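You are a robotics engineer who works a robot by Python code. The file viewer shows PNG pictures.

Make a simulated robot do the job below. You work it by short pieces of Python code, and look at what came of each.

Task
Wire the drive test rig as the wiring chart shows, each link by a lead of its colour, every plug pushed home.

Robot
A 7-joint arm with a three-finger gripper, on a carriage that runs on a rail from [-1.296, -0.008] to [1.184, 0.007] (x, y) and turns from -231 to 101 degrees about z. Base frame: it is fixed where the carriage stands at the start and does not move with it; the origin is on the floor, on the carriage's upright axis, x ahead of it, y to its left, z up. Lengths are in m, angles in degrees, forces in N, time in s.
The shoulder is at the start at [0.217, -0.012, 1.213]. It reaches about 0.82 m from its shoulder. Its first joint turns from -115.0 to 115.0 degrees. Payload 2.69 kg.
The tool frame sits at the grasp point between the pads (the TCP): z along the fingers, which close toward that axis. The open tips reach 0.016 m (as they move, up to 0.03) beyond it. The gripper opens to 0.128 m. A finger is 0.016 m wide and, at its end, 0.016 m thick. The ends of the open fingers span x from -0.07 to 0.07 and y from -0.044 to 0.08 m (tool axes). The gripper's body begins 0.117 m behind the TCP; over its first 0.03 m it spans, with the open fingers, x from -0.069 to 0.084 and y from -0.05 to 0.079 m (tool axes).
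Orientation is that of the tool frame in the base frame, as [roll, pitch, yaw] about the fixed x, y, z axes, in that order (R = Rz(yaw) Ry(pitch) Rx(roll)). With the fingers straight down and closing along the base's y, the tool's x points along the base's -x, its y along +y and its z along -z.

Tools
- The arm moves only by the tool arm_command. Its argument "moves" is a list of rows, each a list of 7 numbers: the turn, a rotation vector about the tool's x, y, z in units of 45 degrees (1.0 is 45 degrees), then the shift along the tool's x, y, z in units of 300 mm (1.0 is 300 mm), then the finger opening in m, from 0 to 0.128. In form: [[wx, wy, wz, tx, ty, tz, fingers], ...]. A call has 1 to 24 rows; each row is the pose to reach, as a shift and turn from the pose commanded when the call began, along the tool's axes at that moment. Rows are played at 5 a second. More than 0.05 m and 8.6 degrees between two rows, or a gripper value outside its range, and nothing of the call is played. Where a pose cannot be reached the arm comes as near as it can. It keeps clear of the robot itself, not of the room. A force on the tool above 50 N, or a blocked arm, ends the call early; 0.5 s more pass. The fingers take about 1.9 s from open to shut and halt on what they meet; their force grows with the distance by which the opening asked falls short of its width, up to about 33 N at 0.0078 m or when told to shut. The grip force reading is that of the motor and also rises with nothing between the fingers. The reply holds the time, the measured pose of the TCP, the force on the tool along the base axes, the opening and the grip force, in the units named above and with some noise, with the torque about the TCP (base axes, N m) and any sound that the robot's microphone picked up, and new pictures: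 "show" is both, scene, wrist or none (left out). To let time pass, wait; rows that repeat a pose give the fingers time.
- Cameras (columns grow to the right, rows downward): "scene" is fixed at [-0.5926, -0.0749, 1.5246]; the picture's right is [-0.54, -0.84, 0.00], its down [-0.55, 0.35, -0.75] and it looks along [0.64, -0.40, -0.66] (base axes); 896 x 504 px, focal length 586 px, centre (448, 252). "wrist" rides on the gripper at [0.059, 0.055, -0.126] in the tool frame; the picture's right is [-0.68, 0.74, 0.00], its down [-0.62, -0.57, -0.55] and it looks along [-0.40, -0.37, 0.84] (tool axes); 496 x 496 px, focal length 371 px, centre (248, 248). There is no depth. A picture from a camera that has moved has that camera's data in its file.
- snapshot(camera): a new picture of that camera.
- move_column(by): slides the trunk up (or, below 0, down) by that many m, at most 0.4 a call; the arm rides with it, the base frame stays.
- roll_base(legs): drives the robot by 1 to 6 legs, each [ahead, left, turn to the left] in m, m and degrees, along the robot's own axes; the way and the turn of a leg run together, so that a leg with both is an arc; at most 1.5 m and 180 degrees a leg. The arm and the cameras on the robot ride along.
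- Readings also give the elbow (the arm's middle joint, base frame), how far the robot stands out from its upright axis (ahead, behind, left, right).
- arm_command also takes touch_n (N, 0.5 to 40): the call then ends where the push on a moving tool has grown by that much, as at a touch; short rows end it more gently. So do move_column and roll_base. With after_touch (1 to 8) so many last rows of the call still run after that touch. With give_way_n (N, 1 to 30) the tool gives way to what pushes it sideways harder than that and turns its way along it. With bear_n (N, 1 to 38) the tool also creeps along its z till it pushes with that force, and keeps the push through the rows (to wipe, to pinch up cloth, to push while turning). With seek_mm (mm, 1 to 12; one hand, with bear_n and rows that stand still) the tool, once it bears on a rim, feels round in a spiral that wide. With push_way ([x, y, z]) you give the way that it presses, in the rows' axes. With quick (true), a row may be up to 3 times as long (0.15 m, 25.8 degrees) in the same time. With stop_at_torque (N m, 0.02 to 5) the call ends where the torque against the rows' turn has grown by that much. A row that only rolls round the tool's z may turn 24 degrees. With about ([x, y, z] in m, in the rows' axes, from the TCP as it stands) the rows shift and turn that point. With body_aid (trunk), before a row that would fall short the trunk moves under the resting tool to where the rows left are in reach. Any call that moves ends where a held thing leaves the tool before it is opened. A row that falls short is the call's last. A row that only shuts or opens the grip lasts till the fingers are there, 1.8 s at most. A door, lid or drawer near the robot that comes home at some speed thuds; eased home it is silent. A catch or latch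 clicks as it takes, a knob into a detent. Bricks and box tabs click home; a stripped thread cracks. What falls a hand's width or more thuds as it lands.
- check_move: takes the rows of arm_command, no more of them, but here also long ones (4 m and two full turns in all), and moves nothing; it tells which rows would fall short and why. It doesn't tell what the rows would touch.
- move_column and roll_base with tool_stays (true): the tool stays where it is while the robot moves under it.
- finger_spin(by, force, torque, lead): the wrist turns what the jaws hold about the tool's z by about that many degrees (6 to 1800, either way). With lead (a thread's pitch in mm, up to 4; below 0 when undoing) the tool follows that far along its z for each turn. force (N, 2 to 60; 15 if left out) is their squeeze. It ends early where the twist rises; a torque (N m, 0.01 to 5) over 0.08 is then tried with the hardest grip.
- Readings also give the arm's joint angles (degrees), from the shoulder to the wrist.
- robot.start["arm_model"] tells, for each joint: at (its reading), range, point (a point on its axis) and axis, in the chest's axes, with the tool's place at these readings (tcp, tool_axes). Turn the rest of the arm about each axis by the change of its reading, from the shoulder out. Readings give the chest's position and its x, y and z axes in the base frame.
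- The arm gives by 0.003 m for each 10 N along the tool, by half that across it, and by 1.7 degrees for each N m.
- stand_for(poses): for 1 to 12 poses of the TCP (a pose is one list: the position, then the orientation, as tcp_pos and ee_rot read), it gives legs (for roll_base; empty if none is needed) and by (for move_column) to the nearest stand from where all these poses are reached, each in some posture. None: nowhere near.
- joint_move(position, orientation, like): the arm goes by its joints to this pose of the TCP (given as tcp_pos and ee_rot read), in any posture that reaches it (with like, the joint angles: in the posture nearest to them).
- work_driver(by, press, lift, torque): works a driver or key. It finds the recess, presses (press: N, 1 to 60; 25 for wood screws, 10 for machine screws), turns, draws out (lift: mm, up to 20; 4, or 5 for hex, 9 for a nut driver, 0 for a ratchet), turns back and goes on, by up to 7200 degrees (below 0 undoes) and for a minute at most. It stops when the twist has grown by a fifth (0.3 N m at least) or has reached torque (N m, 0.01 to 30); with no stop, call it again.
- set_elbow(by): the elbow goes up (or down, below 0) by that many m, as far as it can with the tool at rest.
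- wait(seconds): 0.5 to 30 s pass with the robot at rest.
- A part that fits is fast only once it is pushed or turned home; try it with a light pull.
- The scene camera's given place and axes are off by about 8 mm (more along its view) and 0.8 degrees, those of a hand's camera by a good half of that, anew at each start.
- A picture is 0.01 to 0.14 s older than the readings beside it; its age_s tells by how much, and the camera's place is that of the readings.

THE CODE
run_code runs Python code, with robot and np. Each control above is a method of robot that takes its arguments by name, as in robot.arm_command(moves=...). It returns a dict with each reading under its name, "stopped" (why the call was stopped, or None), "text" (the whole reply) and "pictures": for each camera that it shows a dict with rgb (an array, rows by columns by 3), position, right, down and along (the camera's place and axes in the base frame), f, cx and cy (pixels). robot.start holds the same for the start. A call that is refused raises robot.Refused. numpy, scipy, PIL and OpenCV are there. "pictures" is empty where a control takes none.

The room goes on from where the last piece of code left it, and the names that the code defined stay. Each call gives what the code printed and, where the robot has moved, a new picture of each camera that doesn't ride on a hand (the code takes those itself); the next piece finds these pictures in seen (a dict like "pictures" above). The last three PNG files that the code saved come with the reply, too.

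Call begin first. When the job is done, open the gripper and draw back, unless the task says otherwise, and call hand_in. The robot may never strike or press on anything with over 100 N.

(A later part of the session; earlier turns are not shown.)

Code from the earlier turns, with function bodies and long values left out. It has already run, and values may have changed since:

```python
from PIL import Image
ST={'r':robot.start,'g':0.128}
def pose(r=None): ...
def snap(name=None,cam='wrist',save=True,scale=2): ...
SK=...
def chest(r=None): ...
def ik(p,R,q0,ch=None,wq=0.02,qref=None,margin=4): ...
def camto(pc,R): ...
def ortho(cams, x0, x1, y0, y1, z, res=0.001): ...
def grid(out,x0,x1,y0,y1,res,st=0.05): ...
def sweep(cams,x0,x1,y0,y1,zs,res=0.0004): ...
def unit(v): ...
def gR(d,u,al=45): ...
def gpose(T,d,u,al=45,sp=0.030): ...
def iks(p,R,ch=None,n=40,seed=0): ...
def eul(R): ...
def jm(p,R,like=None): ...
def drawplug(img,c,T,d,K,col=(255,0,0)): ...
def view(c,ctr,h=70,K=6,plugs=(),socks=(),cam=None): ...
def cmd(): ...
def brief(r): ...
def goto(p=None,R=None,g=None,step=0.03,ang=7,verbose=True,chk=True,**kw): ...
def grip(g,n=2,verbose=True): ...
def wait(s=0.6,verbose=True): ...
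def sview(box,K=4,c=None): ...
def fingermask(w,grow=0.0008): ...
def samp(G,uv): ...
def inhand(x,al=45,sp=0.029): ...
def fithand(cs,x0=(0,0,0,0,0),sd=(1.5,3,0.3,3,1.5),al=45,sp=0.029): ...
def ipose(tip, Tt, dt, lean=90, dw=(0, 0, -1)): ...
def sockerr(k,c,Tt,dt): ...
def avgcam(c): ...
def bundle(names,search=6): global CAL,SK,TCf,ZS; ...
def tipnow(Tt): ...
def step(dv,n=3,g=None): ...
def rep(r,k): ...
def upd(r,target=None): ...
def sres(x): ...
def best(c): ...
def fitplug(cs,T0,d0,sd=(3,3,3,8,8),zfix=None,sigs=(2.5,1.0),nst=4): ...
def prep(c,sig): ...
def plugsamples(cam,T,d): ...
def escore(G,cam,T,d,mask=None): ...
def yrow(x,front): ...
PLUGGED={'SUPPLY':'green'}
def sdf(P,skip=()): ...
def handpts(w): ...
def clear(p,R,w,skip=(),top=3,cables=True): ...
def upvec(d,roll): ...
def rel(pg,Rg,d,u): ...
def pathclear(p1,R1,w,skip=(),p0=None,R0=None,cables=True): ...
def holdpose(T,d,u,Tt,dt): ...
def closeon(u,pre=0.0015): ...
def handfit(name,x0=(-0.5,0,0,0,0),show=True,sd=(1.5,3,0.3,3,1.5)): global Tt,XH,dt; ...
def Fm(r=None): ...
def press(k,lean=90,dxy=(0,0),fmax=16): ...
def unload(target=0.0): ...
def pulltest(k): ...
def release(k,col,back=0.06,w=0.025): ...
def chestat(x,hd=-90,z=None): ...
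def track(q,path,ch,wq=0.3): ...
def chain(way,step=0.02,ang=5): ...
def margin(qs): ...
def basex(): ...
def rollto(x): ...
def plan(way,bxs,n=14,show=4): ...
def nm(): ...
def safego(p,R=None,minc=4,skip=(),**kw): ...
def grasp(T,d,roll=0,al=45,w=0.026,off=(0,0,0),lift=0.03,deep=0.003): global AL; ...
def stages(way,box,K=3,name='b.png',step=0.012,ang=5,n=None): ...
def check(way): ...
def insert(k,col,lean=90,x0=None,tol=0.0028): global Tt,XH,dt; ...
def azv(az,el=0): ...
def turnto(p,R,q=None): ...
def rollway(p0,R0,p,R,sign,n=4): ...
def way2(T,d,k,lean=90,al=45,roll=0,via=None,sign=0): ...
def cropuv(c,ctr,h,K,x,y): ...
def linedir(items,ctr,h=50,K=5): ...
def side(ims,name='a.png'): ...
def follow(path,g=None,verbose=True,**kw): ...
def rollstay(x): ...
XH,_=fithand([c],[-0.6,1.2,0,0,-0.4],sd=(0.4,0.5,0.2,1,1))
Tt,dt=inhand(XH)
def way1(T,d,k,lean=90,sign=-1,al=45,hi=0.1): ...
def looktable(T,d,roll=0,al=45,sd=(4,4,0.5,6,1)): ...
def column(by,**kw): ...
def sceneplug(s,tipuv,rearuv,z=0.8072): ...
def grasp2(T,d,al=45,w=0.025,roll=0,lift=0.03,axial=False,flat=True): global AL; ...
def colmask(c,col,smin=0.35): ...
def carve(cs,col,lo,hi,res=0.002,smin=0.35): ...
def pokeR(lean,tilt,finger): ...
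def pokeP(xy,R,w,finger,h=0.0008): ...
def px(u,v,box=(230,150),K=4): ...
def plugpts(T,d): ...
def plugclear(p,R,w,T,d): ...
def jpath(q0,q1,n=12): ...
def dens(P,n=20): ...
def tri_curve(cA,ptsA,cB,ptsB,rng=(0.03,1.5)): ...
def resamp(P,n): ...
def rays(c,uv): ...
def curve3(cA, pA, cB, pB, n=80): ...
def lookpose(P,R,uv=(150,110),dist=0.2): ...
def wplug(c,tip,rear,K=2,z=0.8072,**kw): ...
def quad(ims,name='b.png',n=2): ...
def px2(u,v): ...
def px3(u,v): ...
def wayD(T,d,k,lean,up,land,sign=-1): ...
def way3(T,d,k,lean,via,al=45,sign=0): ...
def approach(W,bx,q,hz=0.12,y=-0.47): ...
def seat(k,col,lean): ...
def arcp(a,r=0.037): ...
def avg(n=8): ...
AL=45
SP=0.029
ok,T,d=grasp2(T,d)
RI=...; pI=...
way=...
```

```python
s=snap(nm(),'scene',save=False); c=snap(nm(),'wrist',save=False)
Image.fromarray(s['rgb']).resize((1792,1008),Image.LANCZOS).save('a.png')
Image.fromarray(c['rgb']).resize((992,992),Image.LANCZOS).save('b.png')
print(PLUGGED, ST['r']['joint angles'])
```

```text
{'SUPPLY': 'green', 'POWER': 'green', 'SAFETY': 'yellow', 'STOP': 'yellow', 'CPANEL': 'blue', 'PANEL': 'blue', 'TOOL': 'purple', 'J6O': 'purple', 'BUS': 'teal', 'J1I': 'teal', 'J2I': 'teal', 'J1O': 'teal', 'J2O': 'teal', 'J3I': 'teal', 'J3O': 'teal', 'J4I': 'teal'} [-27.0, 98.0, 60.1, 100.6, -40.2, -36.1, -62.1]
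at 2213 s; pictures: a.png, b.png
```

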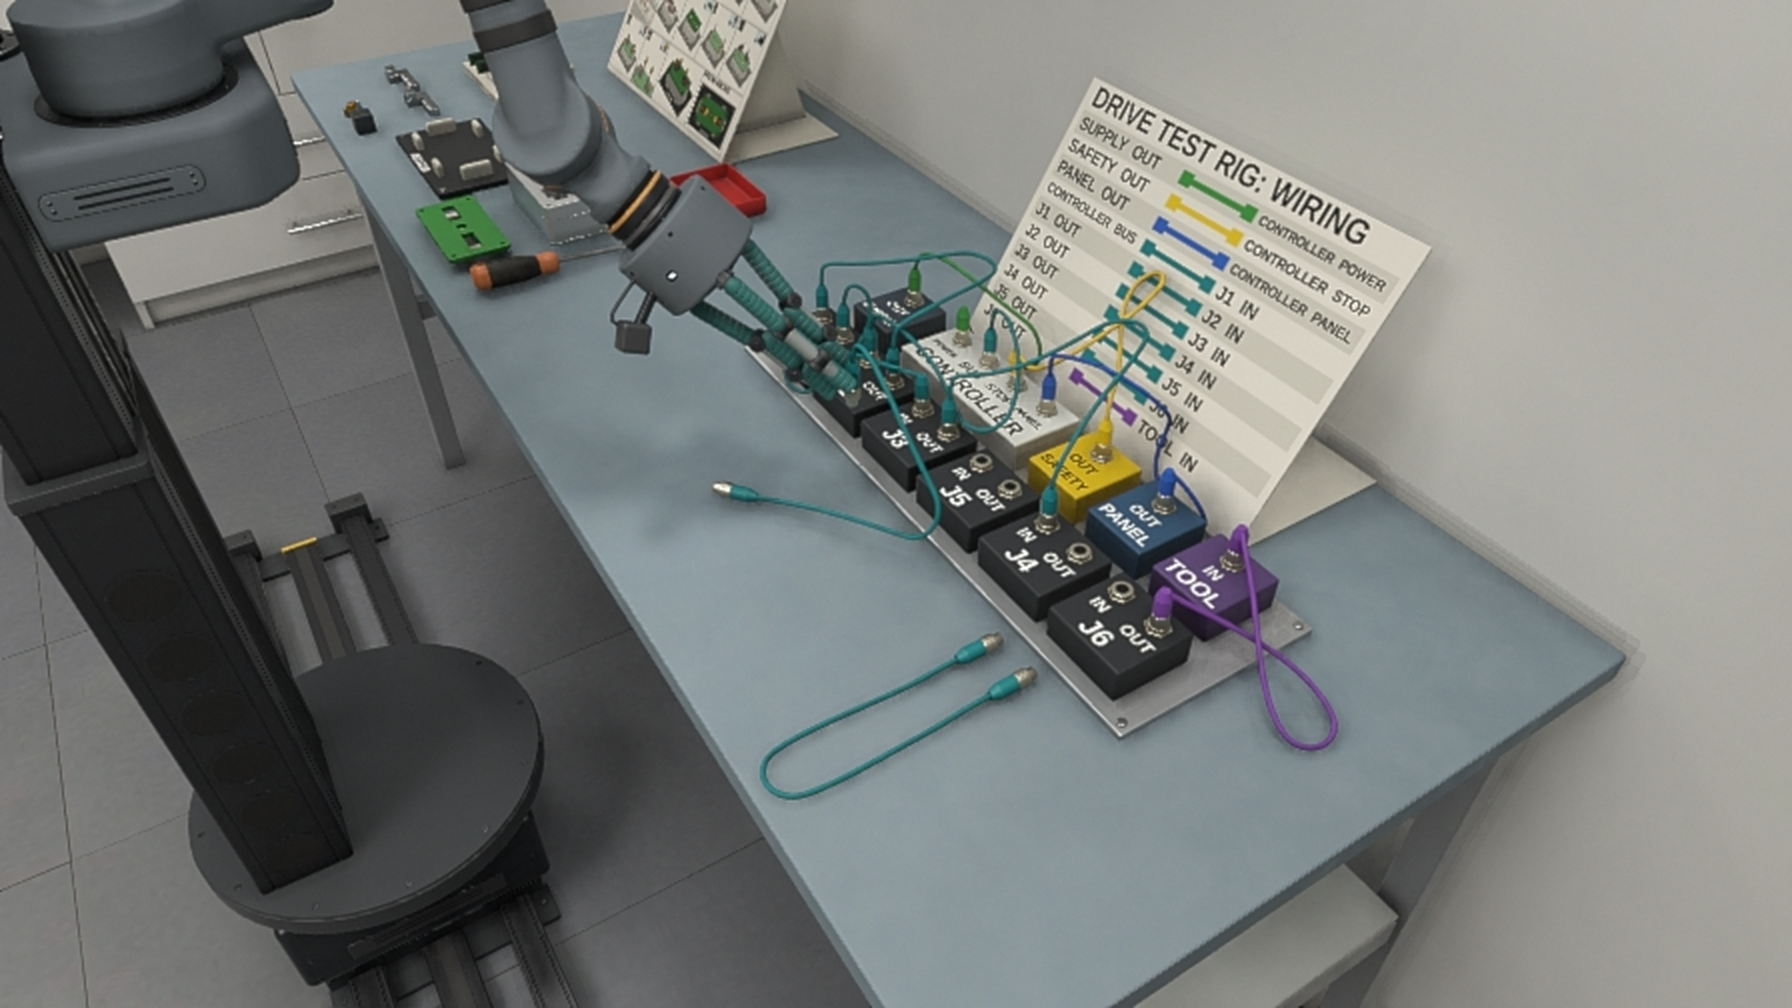

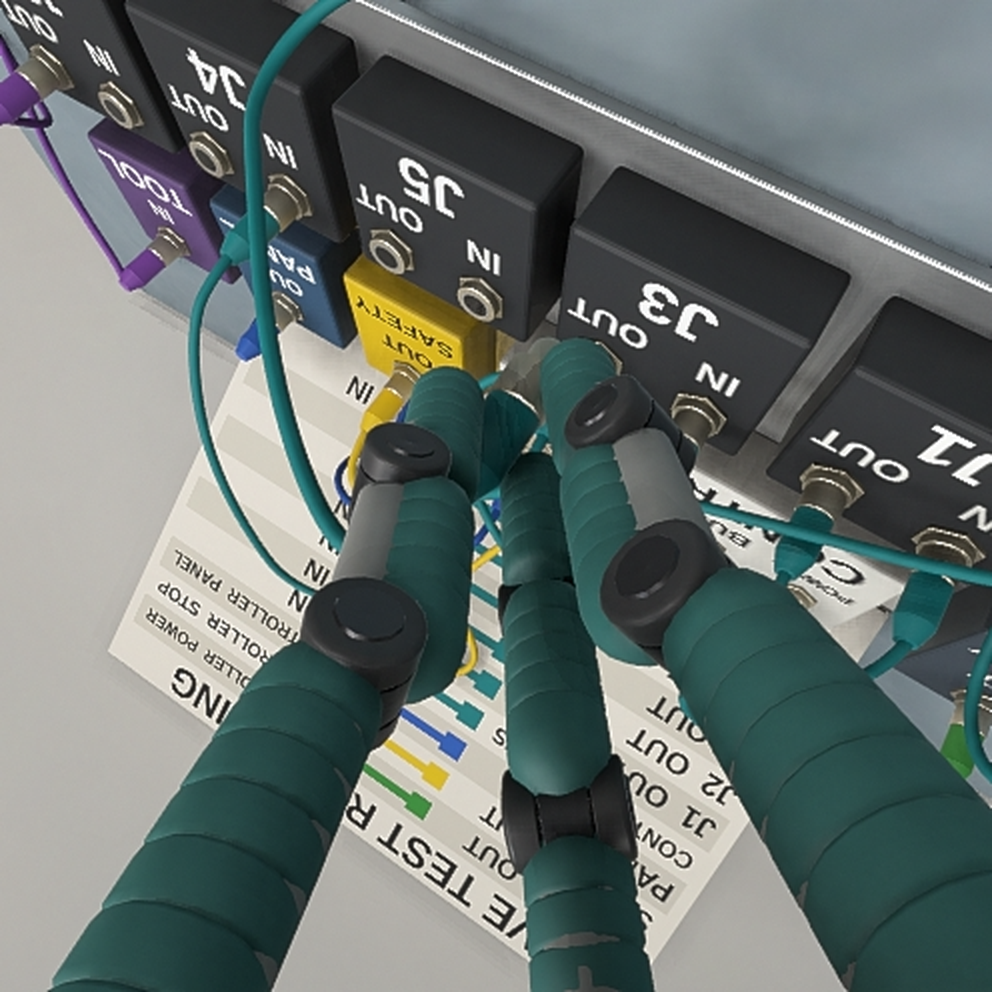

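```python
W=[ipose(SK['J5I']+[0.03,0.08,0.03],Tt,dt,55),ipose(SK['J5I']+[0.01,0.04,0.02],Tt,dt,68),ipose(SK['J5I']+[0,0,0.02],Tt,dt,80)]
for w in W+[ipose(SK['J5I']+[0,0,-0.008],Tt,dt,80)]:
    print(clear(*w,0.025,(),1,False))
print(check(W+[ipose(SK['J5I']+[0,0,-0.008],Tt,dt,80)]))
stages(W,(330,130,630,340),K=2)
c=snap(nm(),'wrist',save=False);Image.fromarray(c['rgb']).resize((992,992),Image.LANCZOS).save('a.png')
```

```text
[(52.8, 'J3', 'Atip')]
[(27.7, 'J5', 'Atip')]
[(24.2, 'skJ3O', 'Ctip')]
[(-0.5, 'J5', 'Atip')]
every row is in reach
at 2222 s; pictures: scene, b.png, a.png
```

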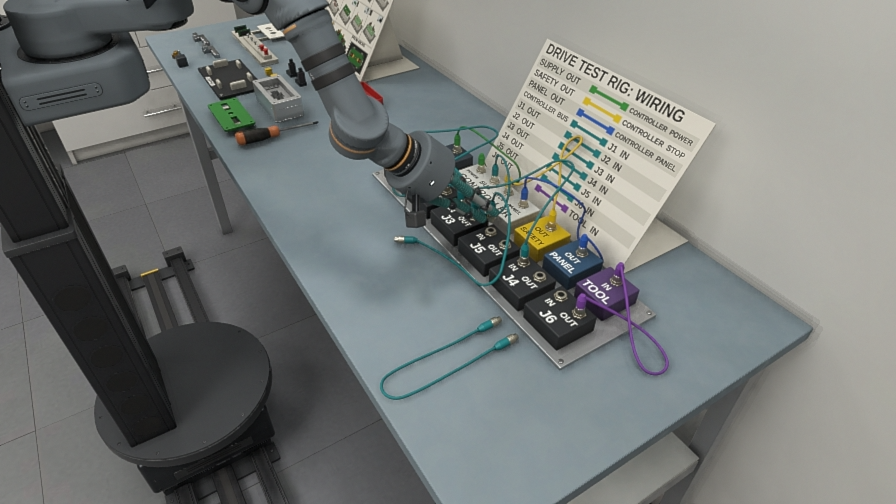

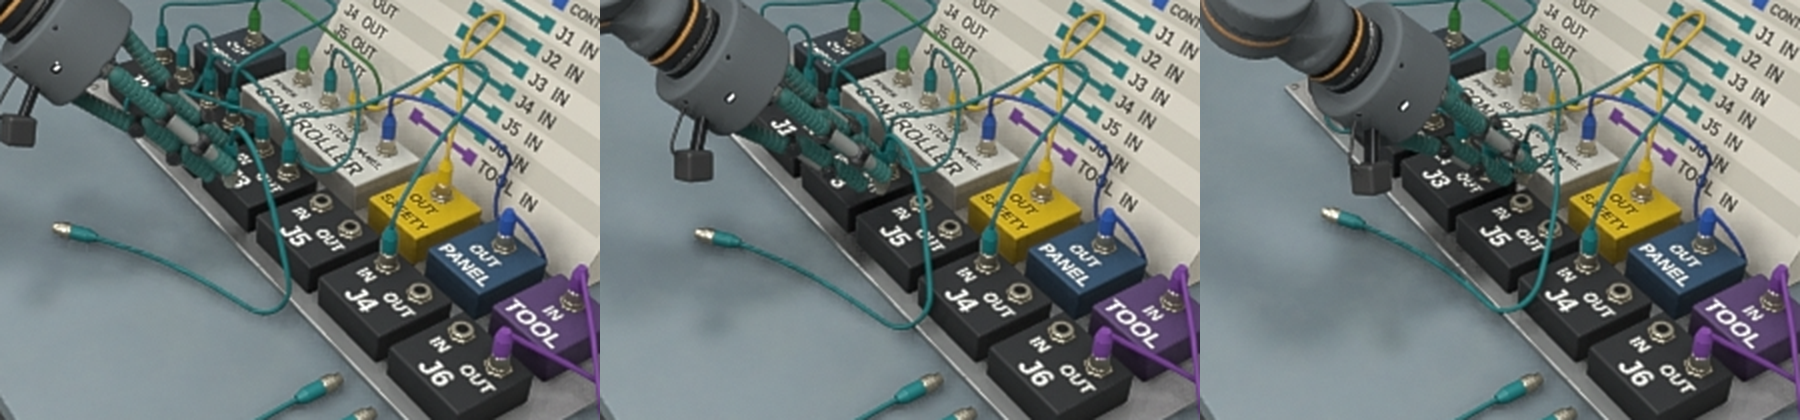

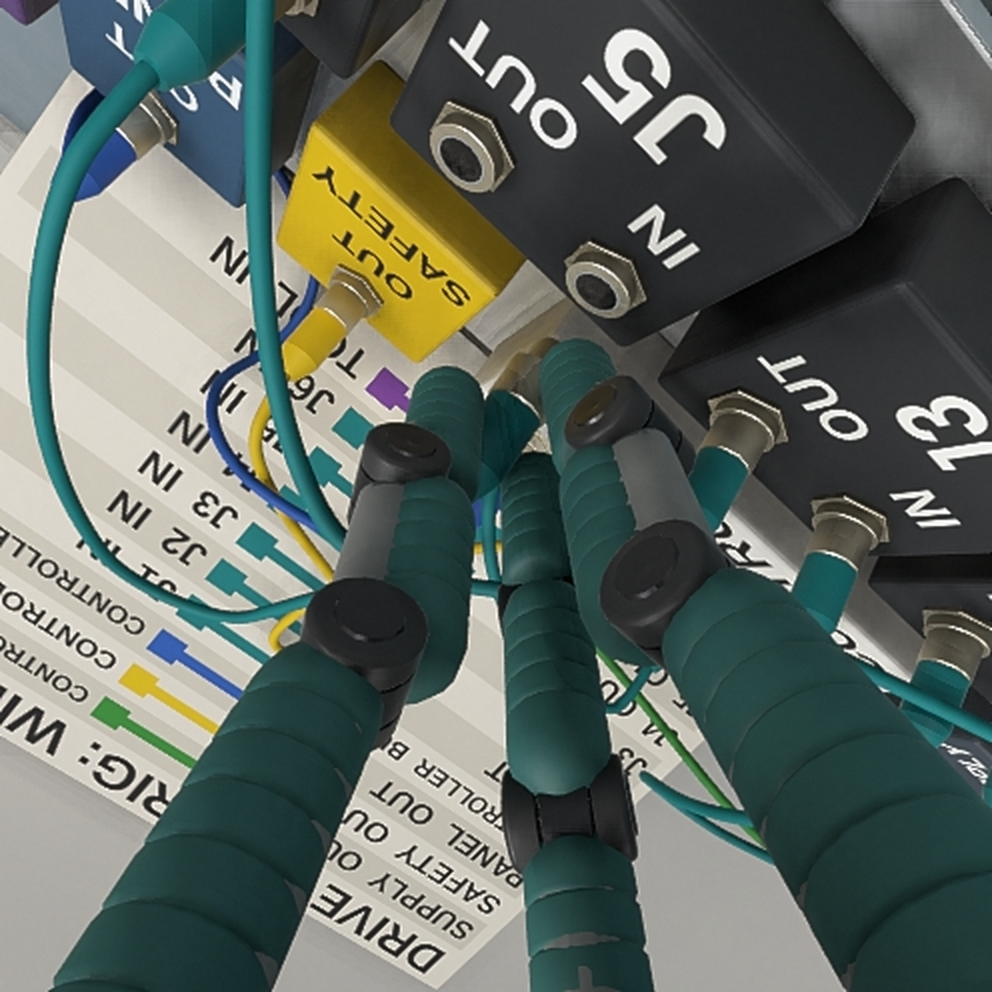

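```python
print(Tt,dt,XH,AL,SP)
for g in (0.0163,0.0205,0.025):
    print(g,clear(*ipose(SK['J5I']+[0,0,-0.008],Tt,dt,80),g,(),3,False))
T_,d_=inhand([-1,0,0,0,0],45,0.029);print(T_,d_)
for g in (0.0163,0.0205,0.025):
    print(g,clear(*ipose(SK['J5I']+[0,0,-0.008],T_,d_,80),g,(),3,False))
v=handfit(nm(),[XH[0],XH[1],0,0,XH[4]*0.7],sd=(1.2,3,0.3,2,1.5)); v.save('a.png')
print(Tt,dt,XH)
```

```text
[-0.0006  0.0119  0.0464] [-0.0229  0.7174  0.6962] [-1.1697  0.527   0.0364  0.8597 -1.3099] 45 0.029
0.0163 [(3.1, 'J5', 'Atip'), (6.9, 'skJ5I', 'Atip'), (21.0, 'skJ3O', 'Ckn')]
0.0205 [(1.3, 'J5', 'Atip'), (6.3, 'skJ5I', 'Atip'), (19.1, 'skJ3O', 'Ckn')]
0.025 [(-0.5, 'J5', 'Atip'), (6.4, 'skJ5I', 'Atip'), (17.2, 'skJ3O', 'Ckn')]
[0.     0.0113 0.0462] [0.     0.7071 0.7071]
0.0163 [(2.9, 'J5', 'Atip'), (6.7, 'skJ5I', 'Atip'), (20.6, 'skJ3O', 'Ckn')]
0.0205 [(1.1, 'J5', 'Atip'), (6.2, 'skJ5I', 'Atip'), (18.7, 'skJ3O', 'Ckn')]
0.025 [(-0.7, 'J5', 'Atip'), (6.4, 'skJ5I', 'Atip'), (16.8, 'skJ3O', 'Ckn')]
inhand [-1.45  0.48  0.01  0.49 -0.95] 93 w 0.0163
[-0.0005  0.0115  0.0467] [-0.0166  0.713   0.701 ] [-1.4491  0.4838  0.0118  0.4883 -0.9534]
at 2224 s; pictures: a.png
```

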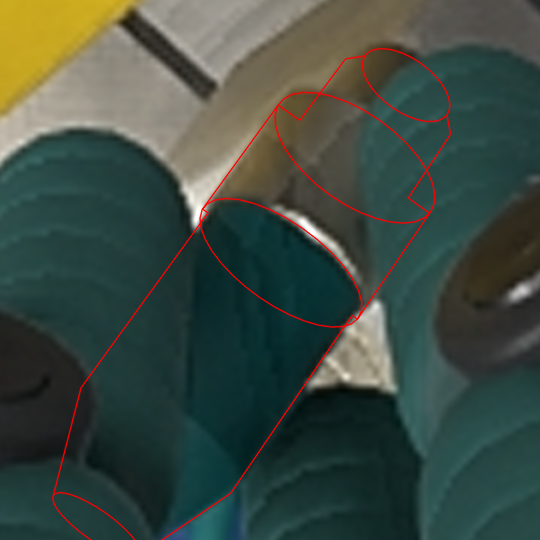

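```python
ok=insert('J5I','teal',80); print(ok)
```

```text
inhand [-1.5   0.52 -0.01  0.65 -0.9 ] 92 w 0.0163
sock (array([ 0.    , -0.0003,  0.    ]), array([ 0.0003, -0.0001,  0.0201]), array([-0.0034, -0.0023, -1.    ]))
J5I OK -1.1:-0.2(0.1,-0.1) -0.2:0.7(1.1,-0.0) 0.1:1.5(1.9,-1.2) 2.1:2.8(2.7,-1.1) 2.1:3.8(2.7,-1.2) 2.3:5.8(3.0,-1.2) 2.4:7.2(3.3,-1.1) 3.7:9.1(4.1,0.4) 4.1:10.6(3.9,-1.4) heard: snap 7.2:8.4(3.5,-1.4) 7.6:9.1(3.3,-1.3) 7.8:10.9(3.4,-0.9) 7.9:13.9(4.0,-0.1)
pull [ 2.  -1.5 -2.1] rise mm 0.7 depth 7.2 [ 1.9 -2.4 -0.8]
True
at 2255 s; pictures: scene, a.png
```

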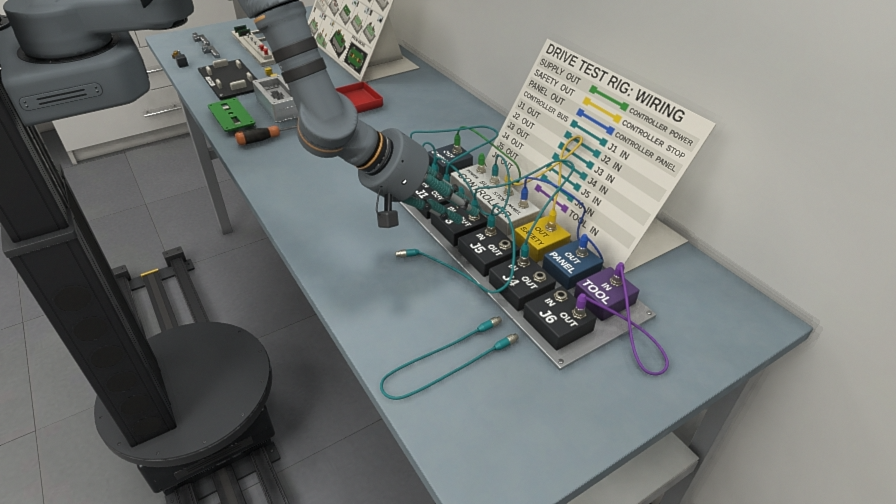

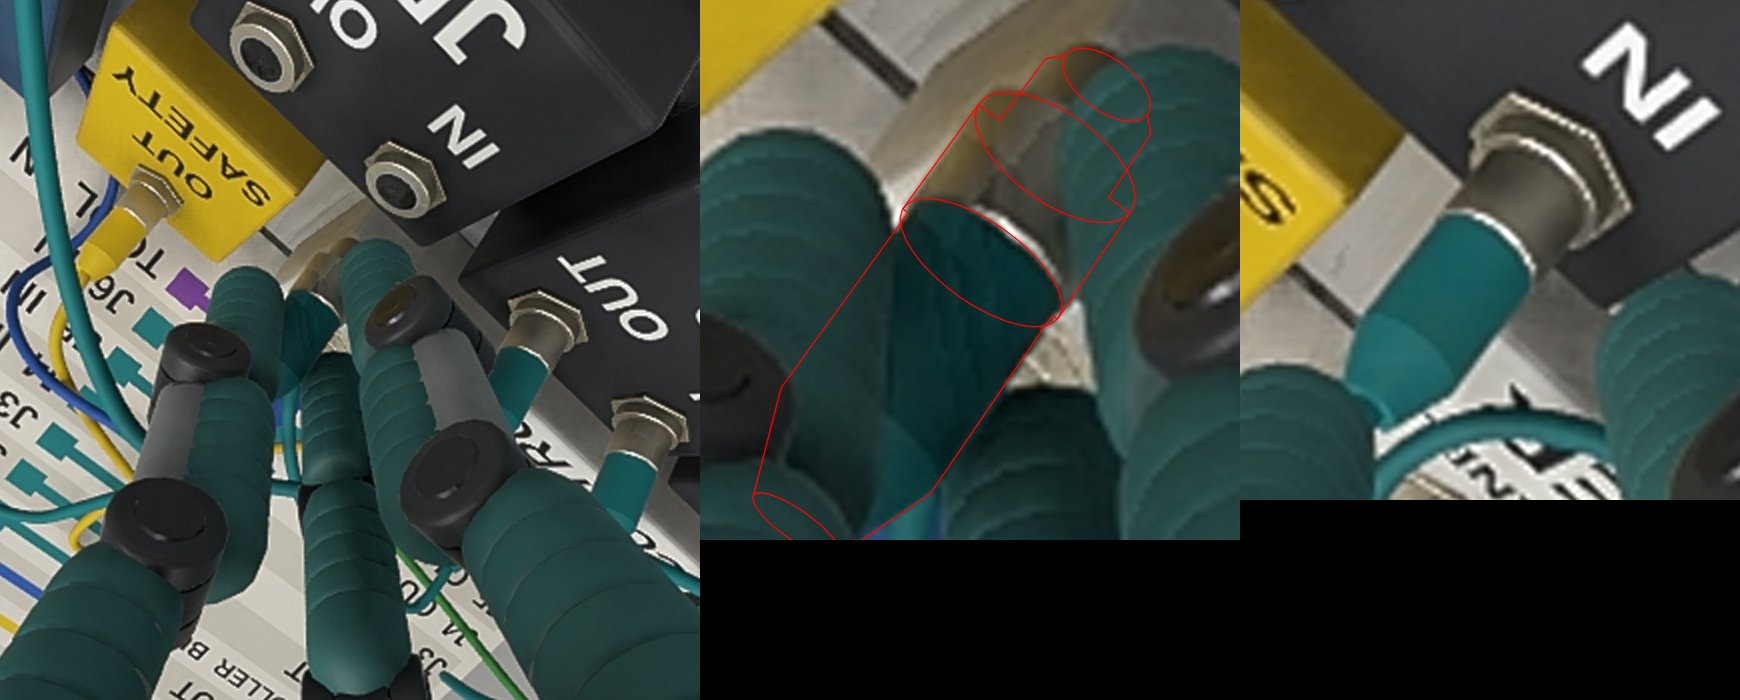

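```python
safego(cmd()[0]+[0,0.03,0.03],step=0.012); safego(cmd()[0]+[0.02,0.01,0.1],step=0.02); wait(1.0,False)
s=snap(nm(),'scene',save=False)
sview((350,160,630,360),6,s).save('a.png')
```

```text
at 2259 s; pictures: scene, a.png
```

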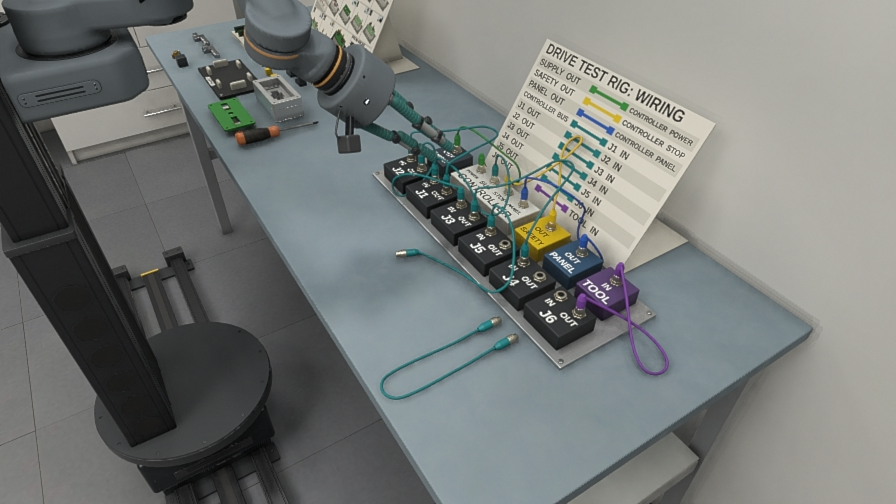

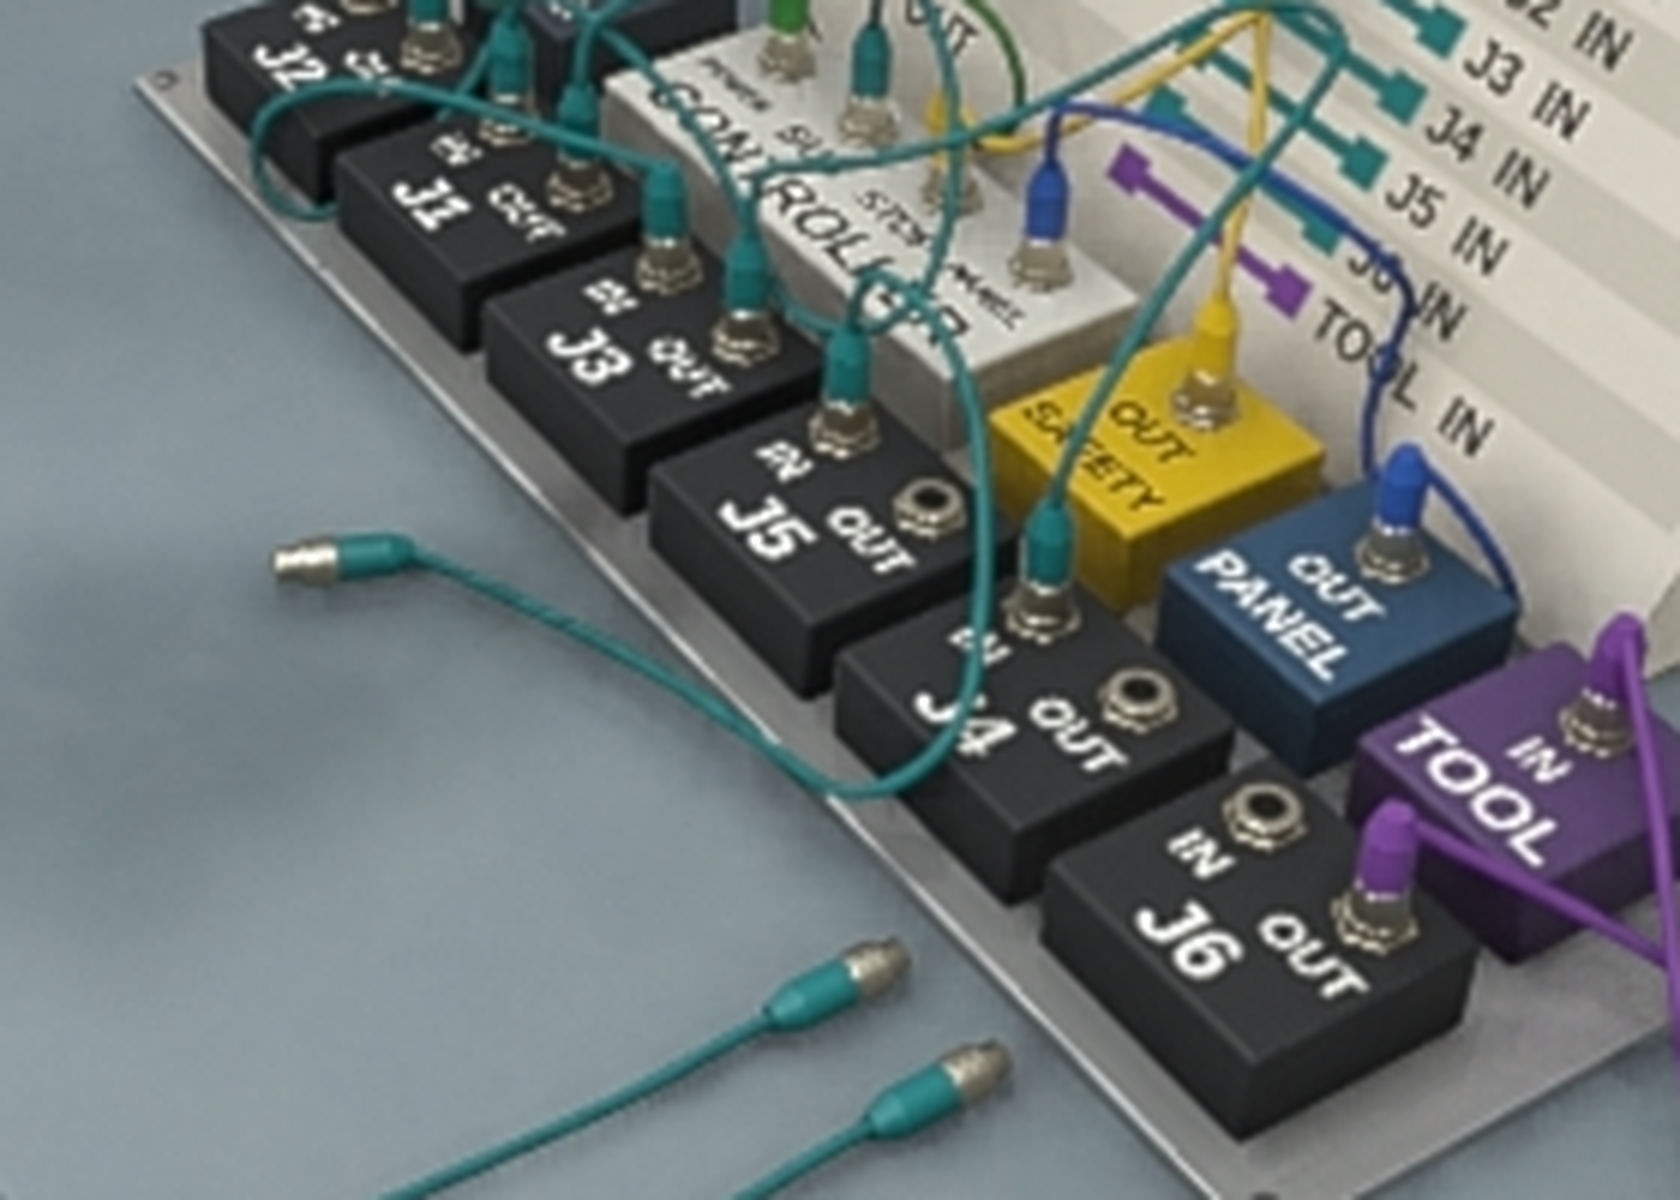

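```python
T,d=sceneplug(s,px(275,562,(350,160),6),px(418,550,(350,160),6)); T=T-[0.0025,0,0]
print(T,d,azv(d) if False else np.degrees(np.arctan2(d[1],d[0])))
pg,Rg=gpose(T,d,upvec(d,0),45,SP)
for g in (0.025,0.036,0.06): print(g,clear(pg,Rg,g,('bench','table'),4,False))
for sg in (0,1,-1):
    W=way3(T,d,'J4O',95,(0.03,-0.47,1.03),sign=sg)
    print('sign',sg)
    try: plan(W,[-0.1,0.0,0.1,0.2,0.3,0.4])
    except Exception as e: print(e)
```

```text
len 0.044459885872124155
fit [ 0.1476 -0.4361  0.8071] [ 0.4668  0.8844 -0.0007] az 62.2 el -0.0 [-0.7 -1.1 -0.1  3.6 -0. ] 110
[ 0.1451 -0.4361  0.8071] [ 0.4668  0.8844 -0.0007] 62.17285389839246
0.025 [(-1.1, 'table', 'Btip'), (1.0, 'skJ5I', 'body'), (4.3, 'J3', 'Ckn'), (12.7, 'skJ3O', 'body')]
0.036 [(-3.6, 'table', 'Btip'), (0.8, 'J3', 'Ckn'), (1.0, 'skJ5I', 'body'), (12.1, 'plate', 'Ckn')]
0.06 [(-7.9, 'table', 'Btip'), (-3.8, 'J3', 'Ckn'), (1.0, 'skJ5I', 'body'), (3.0, 'plate', 'Ckn')]
sign 0
plan 8 0.0 [ 30. -44.  66.  70.  -2.  99. -92.] [ 21.  13.  50.   7. 111.  67.  78.] 9
plan 5 0.2 [   4.   16.   64.   73. -141. -106.  129.] [74. 24. 50. 18. 10. 61. 44.] 14
plan 5 0.1 [  -2.   12.   61.   82. -138.  -97.  130.] [48. 13. 47.  8. 16. 69. 43.] 16
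plan 4 0.2 [   6.   13.   64.   74. -141. -105.  129.] [81. 30. 49. 13. 11. 61. 44.] 15
sign 1
plan 17 0.2 [   7.   12.   64.   74.  -27.  105. -117.] [84. 36. 53. 10. 76. 61. 56.] 6
plan 6 0.2 [  11.    7.   64.   75.  -25.  104. -116.] [91. 43. 51.  5. 72. 62. 57.] 6
plan 4 0.2 [  39.  -31.   67.   67.  -21.  109. -111.] [ 8. 40. 51.  7. 10. 57. 62.] 6
plan 3 0.2 [  12.    5.   64.   75.  -25.  104. -116.] [93. 45. 50.  4. 71. 62. 57.] 6
sign -1
plan 8 0.0 [ 30. -44.  66.  70.  -2.  99. -92.] [ 21.  13.  50.   7. 111.  67.  78.] 9
plan 5 0.2 [   4.   16.   64.   73. -141. -106.  129.] [74. 24. 50. 18. 10. 61. 44.] 14
plan 5 0.1 [  -2.   12.   61.   82. -138.  -97.  130.] [48. 13. 47.  8. 16. 69. 43.] 16
plan 4 0.2 [   6.   13.   64.   74. -141. -105.  129.] [81. 30. 49. 13. 11. 61. 44.] 15
at 2259 s; pictures: none, as the robot has not moved
```

```python
for al,sp in ((45,0.029),(50,0.031),(53,0.032),(56,0.033)):
    T_,d_=inhand([-1,0,0,0,0],al,sp)
    print(al,'ins',clear(*ipose(SK['J4O']+[0,0,-0.008],T_,d_,95),0.0163,(),3,False))
    for roll in (-8,0,8):
        u=upvec(d,roll);pg,Rg=gpose(T,d,u,al,sp)
        print('  roll',roll,u.round(2),clear(pg,Rg,0.025,(),4,False))
```

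```text
45 ins [(2.9, 'J4', 'Atip'), (6.7, 'skJ4O', 'Atip'), (15.0, 'skJ4I', 'Ctip')]
  roll -8 [-0.12  0.07  0.99] [(-3.6, 'table', 'Btip'), (1.8, 'skJ5I', 'body'), (8.3, 'J3', 'Ckn'), (19.1, 'plate', 'Ckn')]
  roll 0 [0. 0. 1.] [(-1.1, 'table', 'Btip'), (1.0, 'skJ5I', 'body'), (4.3, 'J3', 'Ckn'), (12.7, 'skJ3O', 'body')]
  roll 8 [ 0.12 -0.06  0.99] [(-3.6, 'table', 'Ctip'), (-1.5, 'skJ5I', 'body'), (-0.3, 'J3', 'Ckn'), (0.5, 'skJ3O', 'body')]
50 ins [(3.2, 'J4', 'Atip'), (6.2, 'skJ4O', 'Af'), (15.0, 'skJ4I', 'Ctip')]
  roll -8 [-0.12  0.07  0.99] [(-3.2, 'table', 'Btip'), (13.9, 'skJ5I', 'body'), (14.0, 'J3', 'Ckn'), (20.8, 'plate', 'Ckn')]
  roll 0 [0. 0. 1.] [(-0.7, 'table', 'Btip'), (9.9, 'J3', 'Ckn'), (12.8, 'skJ5I', 'body'), (17.8, 'plate', 'Ckn')]
  roll 8 [ 0.12 -0.06  0.99] [(-3.2, 'table', 'Ctip'), (5.1, 'J3', 'Ckn'), (9.4, 'skJ3O', 'body'), (10.6, 'skJ5I', 'body')]
53 ins [(3.2, 'J4', 'Atip'), (5.4, 'skJ4O', 'Af'), (15.0, 'skJ4I', 'Ctip')]
  roll -8 [-0.12  0.07  0.99] [(-3.0, 'table', 'Btip'), (17.4, 'J3', 'Ckn'), (21.4, 'skJ5I', 'body'), (22.0, 'plate', 'Ckn')]
  roll 0 [0. 0. 1.] [(-0.4, 'table', 'Btip'), (13.2, 'J3', 'Ckn'), (18.9, 'plate', 'Ckn'), (20.2, 'skJ5I', 'body')]
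  roll 8 [ 0.12 -0.06  0.99] [(-3.0, 'table', 'Ctip'), (8.4, 'J3', 'Ckn'), (15.3, 'skJ3O', 'body'), (15.8, 'plate', 'Ckn')]
56 ins [(3.3, 'J4', 'Atip'), (4.7, 'skJ4O', 'Af'), (15.0, 'skJ4I', 'Ctip')]
  roll -8 [-0.12  0.07  0.99] [(-2.7, 'table', 'Btip'), (20.8, 'J3', 'Ckn'), (23.2, 'plate', 'Ckn'), (28.8, 'skJ5I', 'body')]
  roll 0 [0. 0. 1.] [(-0.1, 'table', 'Btip'), (16.5, 'J3', 'Ckn'), (20.1, 'plate', 'Ckn'), (27.4, 'skJ5I', 'body')]
  roll 8 [ 0.12 -0.06  0.99] [(-2.7, 'table', 'Ctip'), (11.5, 'J3', 'Ckn'), (16.8, 'plate', 'Ckn'), (21.3, 'skJ3O', 'body')]
at 2259 s; pictures: none, as the robot has not moved
```

```python
AL=53;SP=0.032
T_,d_=inhand([-1,0,0,0,0],53,0.032)
for ln in (75,85,95,105):
    print(ln,clear(*ipose(SK['J4O']+[0,0,-0.008],T_,d_,ln),0.025,(),5,False))
for ln in (85,100):
    W=way3(T,d,'J4O',ln,(0.03,-0.47,1.03),al=53)
    print('lean',ln)
    try: plan(W,[-0.1,0.0,0.1,0.2,0.3,0.4])
    except Exception as e: print(e)
print(basex(),chest()[0] if isinstance(chest(),tuple) else chest())
```

```text
75 [(-0.7, 'J4', 'Atip'), (4.8, 'skJ4O', 'Atip'), (9.3, 'skJ4I', 'Cf'), (27.9, 'J6', 'Btip'), (30.7, 'skJ6I', 'Btip')]
85 [(-0.7, 'J4', 'Atip'), (4.8, 'skJ4O', 'Atip'), (10.7, 'skJ4I', 'Cf'), (27.4, 'J6', 'Btip'), (29.6, 'skJ6I', 'Btip')]
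95 [(-0.7, 'J4', 'Atip'), (4.8, 'skJ4O', 'Atip'), (11.0, 'skJ4I', 'Ctip'), (24.3, 'J6', 'Akn'), (29.3, 'skJ6I', 'Btip')]
105 [(-0.7, 'J4', 'Atip'), (4.8, 'skJ4O', 'Atip'), (11.8, 'skJ4I', 'Ctip'), (18.6, 'J6', 'Akn'), (29.9, 'skJ6I', 'Btip')]
lean 85
plan -1 0.3 [  10.   19.   62.   71. -149. -101.  120.] [82. 24. 54. 26.  4. 65. 53.] 14
plan -1 0.1 [ 41. -48.  58.  80.  -6.  89. -93.] [ 13.  13.  50.   2. 114.  77.  79.] 10
plan -2 0.3 [  12.   17.   62.   72. -149. -100.  121.] [87. 28. 53. 23.  4. 66. 52.] 15
plan -4 0.2 [   3.   17.   56.   86. -149.  -89.  121.] [53.  7. 50. 14.  6. 77. 52.] 18
lean 100
plan 5 0.3 [  12.   17.   62.   72. -149. -100.  121.] [97. 47. 56. 26.  7. 66. 52.] 12
plan 4 0.3 [  10.   19.   62.   71. -149. -101.  120.] [99. 43. 58. 30.  7. 65. 53.] 11
plan 4 0.2 [   0.   21.   56.   85. -149.  -90.  121.] [80. 24. 53. 19.  9. 77. 52.] 13
plan 4 0.2 [   3.   17.   56.   86. -149.  -89.  121.] [85. 28. 52. 15.  9. 77. 52.] 14
0.5597 [0.5597 0.003  1.2449]
at 2259 s; pictures: none, as the robot has not moved
```

```python
W=way3(T,d,'J4O',100,(0.03,-0.47,1.03),al=53)
bx,q=plan(W,[0.24,0.28,0.32],n=20)
print(approach(W,bx,q,hz=0.08))
print(ST['r']['joint angles'])
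```

```text
plan 5 0.32 [  14.   16.   63.   68. -149. -104.  121.] [94. 51. 58. 29.  7. 63. 52.] 11
plan 5 0.32 [  12.   18.   63.   67. -149. -104.  121.] [96. 46. 59. 33.  7. 62. 52.] 11
plan 4 0.28 [  10.   17.   60.   75. -150.  -98.  120.] [99. 44. 55. 23.  7. 69. 53.] 12
plan 4 0.28 [   8.   20.   60.   75. -150.  -98.  120.] [100.  39.  56.  27.   7.  68.  53.] 12
base [0.3216, 0.0008, -90.3] [-0.1367, -0.4726, 1.1198] None
joint path (151.9, 'skJ5I', 'Btip') zmin 1.07 ymin -0.62
t 2267.7 p [0.1262, -0.4735, 1.0734] rot [143.2, 0.0, 152.4] F [-0.8, -1.0, -0.3] T [0.02, 0.02, 0.02] w 0.0597 gf 0.0
[15.2, 13.7, 54.1, 66.7, -141.0, -118.3, 128.6]
every row is in reach
True
[15.2, 14.0, 63.5, 68.2, -148.3, -103.5, 121.2]
at 2269 s; pictures: scene
```

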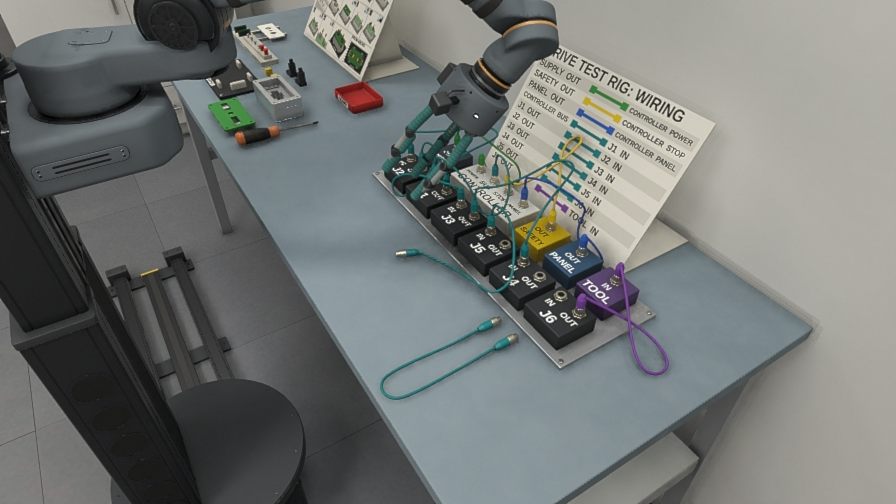

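```python
T,d=looktable(T,d,al=53,sd=(2.5,2.5,0.3,4,0.7))
```

```text
fit [ 0.1433 -0.4331  0.807 ] [ 0.3719  0.9283 -0.0031] az 68.2 el -0.2 [ 1.9 -0.9 -0.  -6.  -0.1] 138
fit [ 0.1438 -0.4333  0.807 ] [ 0.3804  0.9248 -0.0035] az 67.6 el -0.2 [ 0.   0.4 -0.   0.5 -0. ] 110
at 2273 s; pictures: scene, a.png
```

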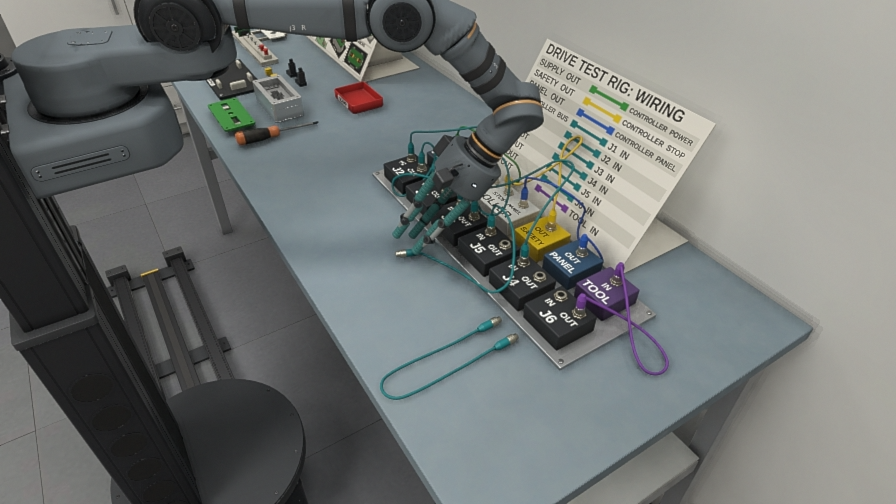

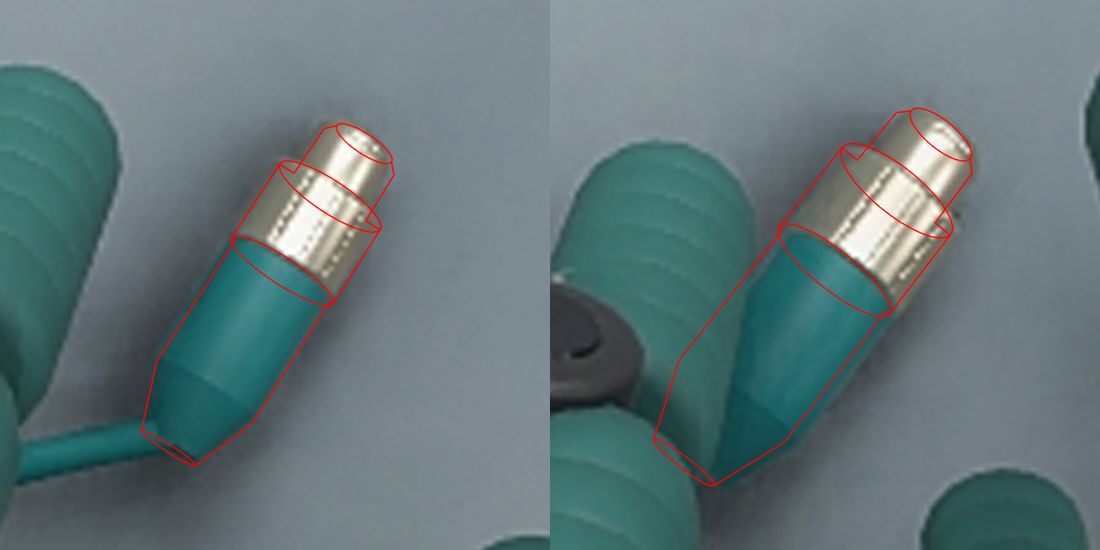

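```python
ims=[]
for i in range(3):
    wait(2.0,False); c=snap(nm(),save=False)
    T,d=fitplug([c],T,d,sd=(2.5,2.5,0.2,6,0.5),sigs=(1.8,0.9),nst=2)
    ims.append(view(c,T-0.02*d,h=60,K=5,plugs=[(T,d)]))
side(ims)
```

```text
fit [ 0.1443 -0.4334  0.807 ] [ 0.3566  0.9342 -0.005 ] az 69.1 el -0.3 [ 0.2  1.  -0.  -1.5 -0.1] 119
fit [ 0.1443 -0.4334  0.807 ] [ 0.3557  0.9346 -0.0057] az 69.2 el -0.3 [-0.   0.  -0.  -0.1 -0. ] 117
fit [ 0.1443 -0.4334  0.807 ] [ 0.356   0.9345 -0.0062] az 69.1 el -0.4 [ 0.  0.  0.  0. -0.] 118
at 2279 s; pictures: scene, a.png
```

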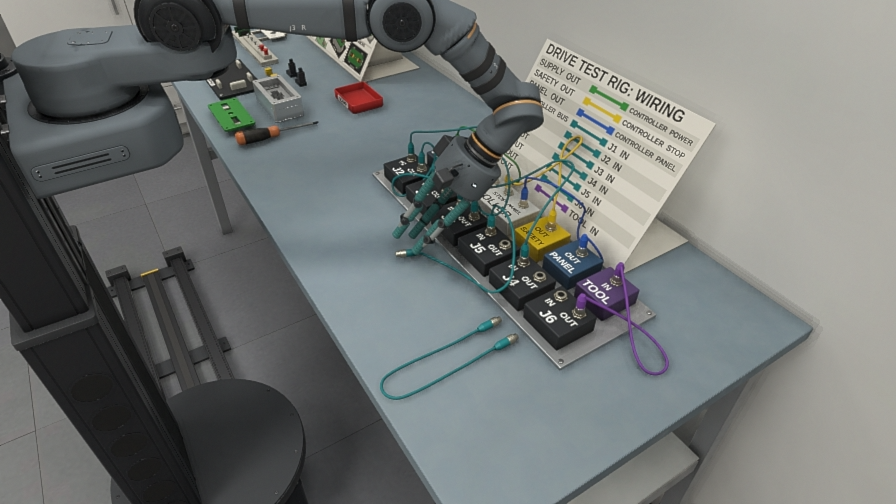

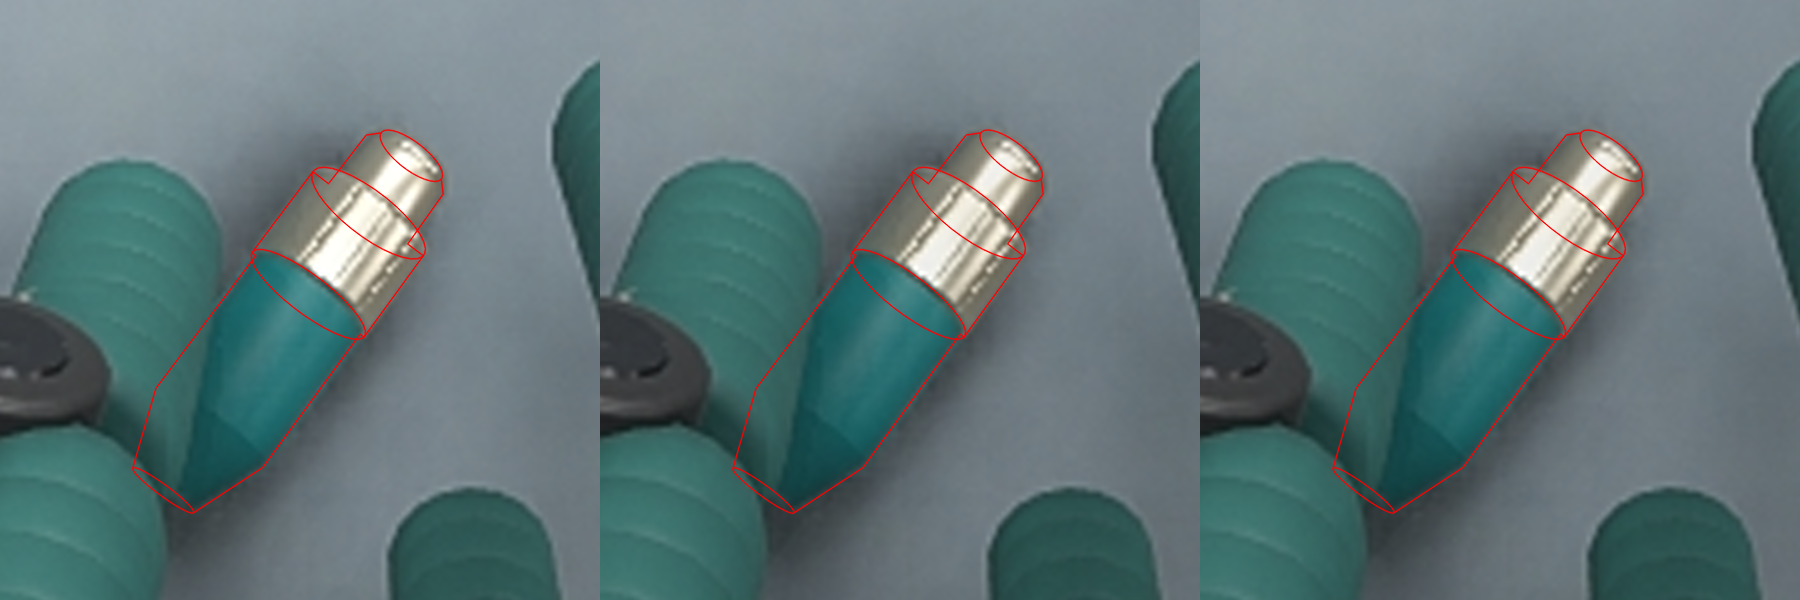

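```python
d=unit([d[0],d[1],0]);pg,Rg=gpose(T,d,upvec(d,0),53,SP)
cl=clear(pg,Rg,0.025,(),4,False);print(cl)
if cl[1][0]>6:
    ok,T,d=grasp2(T,d,al=53); print(ok,Tt,dt)
```

```text
[(-0.6, 'table', 'Btip'), (13.5, 'J3', 'Ckn'), (19.7, 'skJ5I', 'body'), (20.1, 'skJ3O', 'body')]
fit [ 0.144  -0.4333  0.8072] [0.3654 0.9308 0.0014] az 68.6 el 0.1 [-0.1 -0.5  0.   0.6  0.1] 112
cage [ 4.  -0.7 -0.1] moved 0.6 mm 0.6 deg
  touch: stopped in row 5: the force on the tool changed by as much a [0.1297, -0.4716, 0.8343]
t 2291.1 p [0.1309, -0.4709, 0.8324] rot [142.8, 0.0, 158.9] F [-0.55, -0.94, 2.55] T [-0.02, 0.01, 0.03] w 0.0163 gf 26.4
rel [ 2.  -0.7  0.1] [ 0.1  0.4 -0.8]
inhand [-0.94  0.85  0.05  0.25 -0.67] 96 w 0.0163
True [-0.0003  0.0172  0.0454] [-0.0117  0.8012  0.5982]
at 2293 s; pictures: scene, a.png
```

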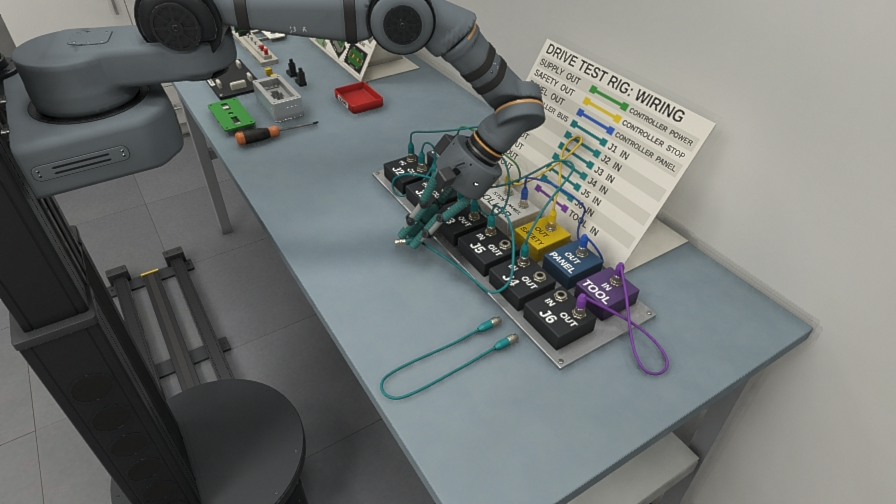

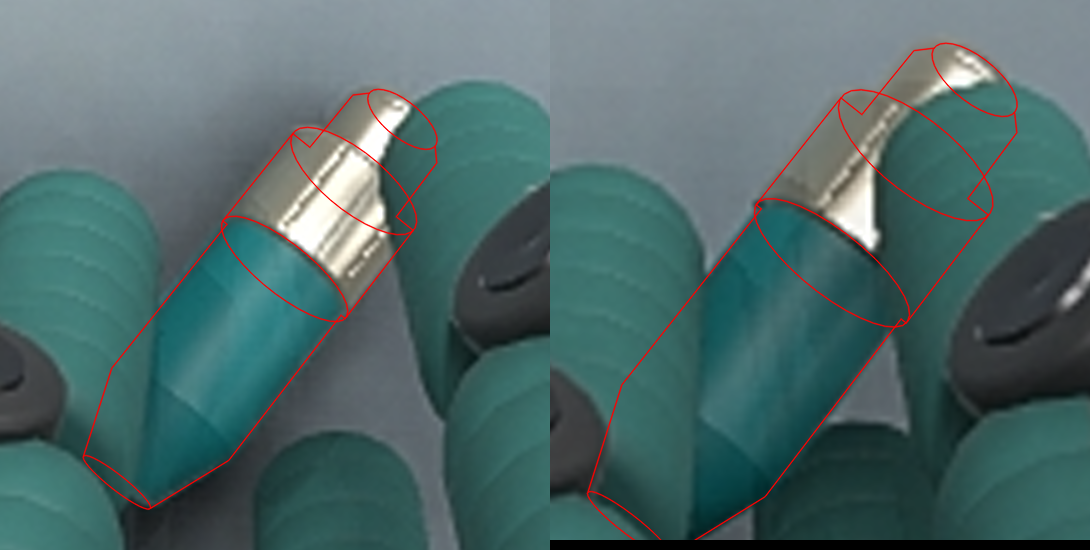

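```python
LN=100;pI,RI=ipose(SK['J4O']+[0,0,0.02],Tt,dt,LN)
p0,R0=cmd(); a=np.array([p0[0],p0[1]+0.01,0.97])
Wy=[(a,R0)]+rollway(a,R0,[0.03,-0.47,1.03],RI,0,4)
print(check(Wy+[(pI+[0,0.06,0.03],RI),(pI,RI),(pI-[0,0,0.03],RI)]))
stages(Wy,(330,90,630,340),K=2)
print(ST['r']['joint angles'],ST['r']['gripper_width'])
```

```text
every row is in reach
[11.0, 71.7, 46.2, 125.2, -82.2, -63.7, -62.8] 0.0163
at 2307 s; pictures: scene, b.png
```

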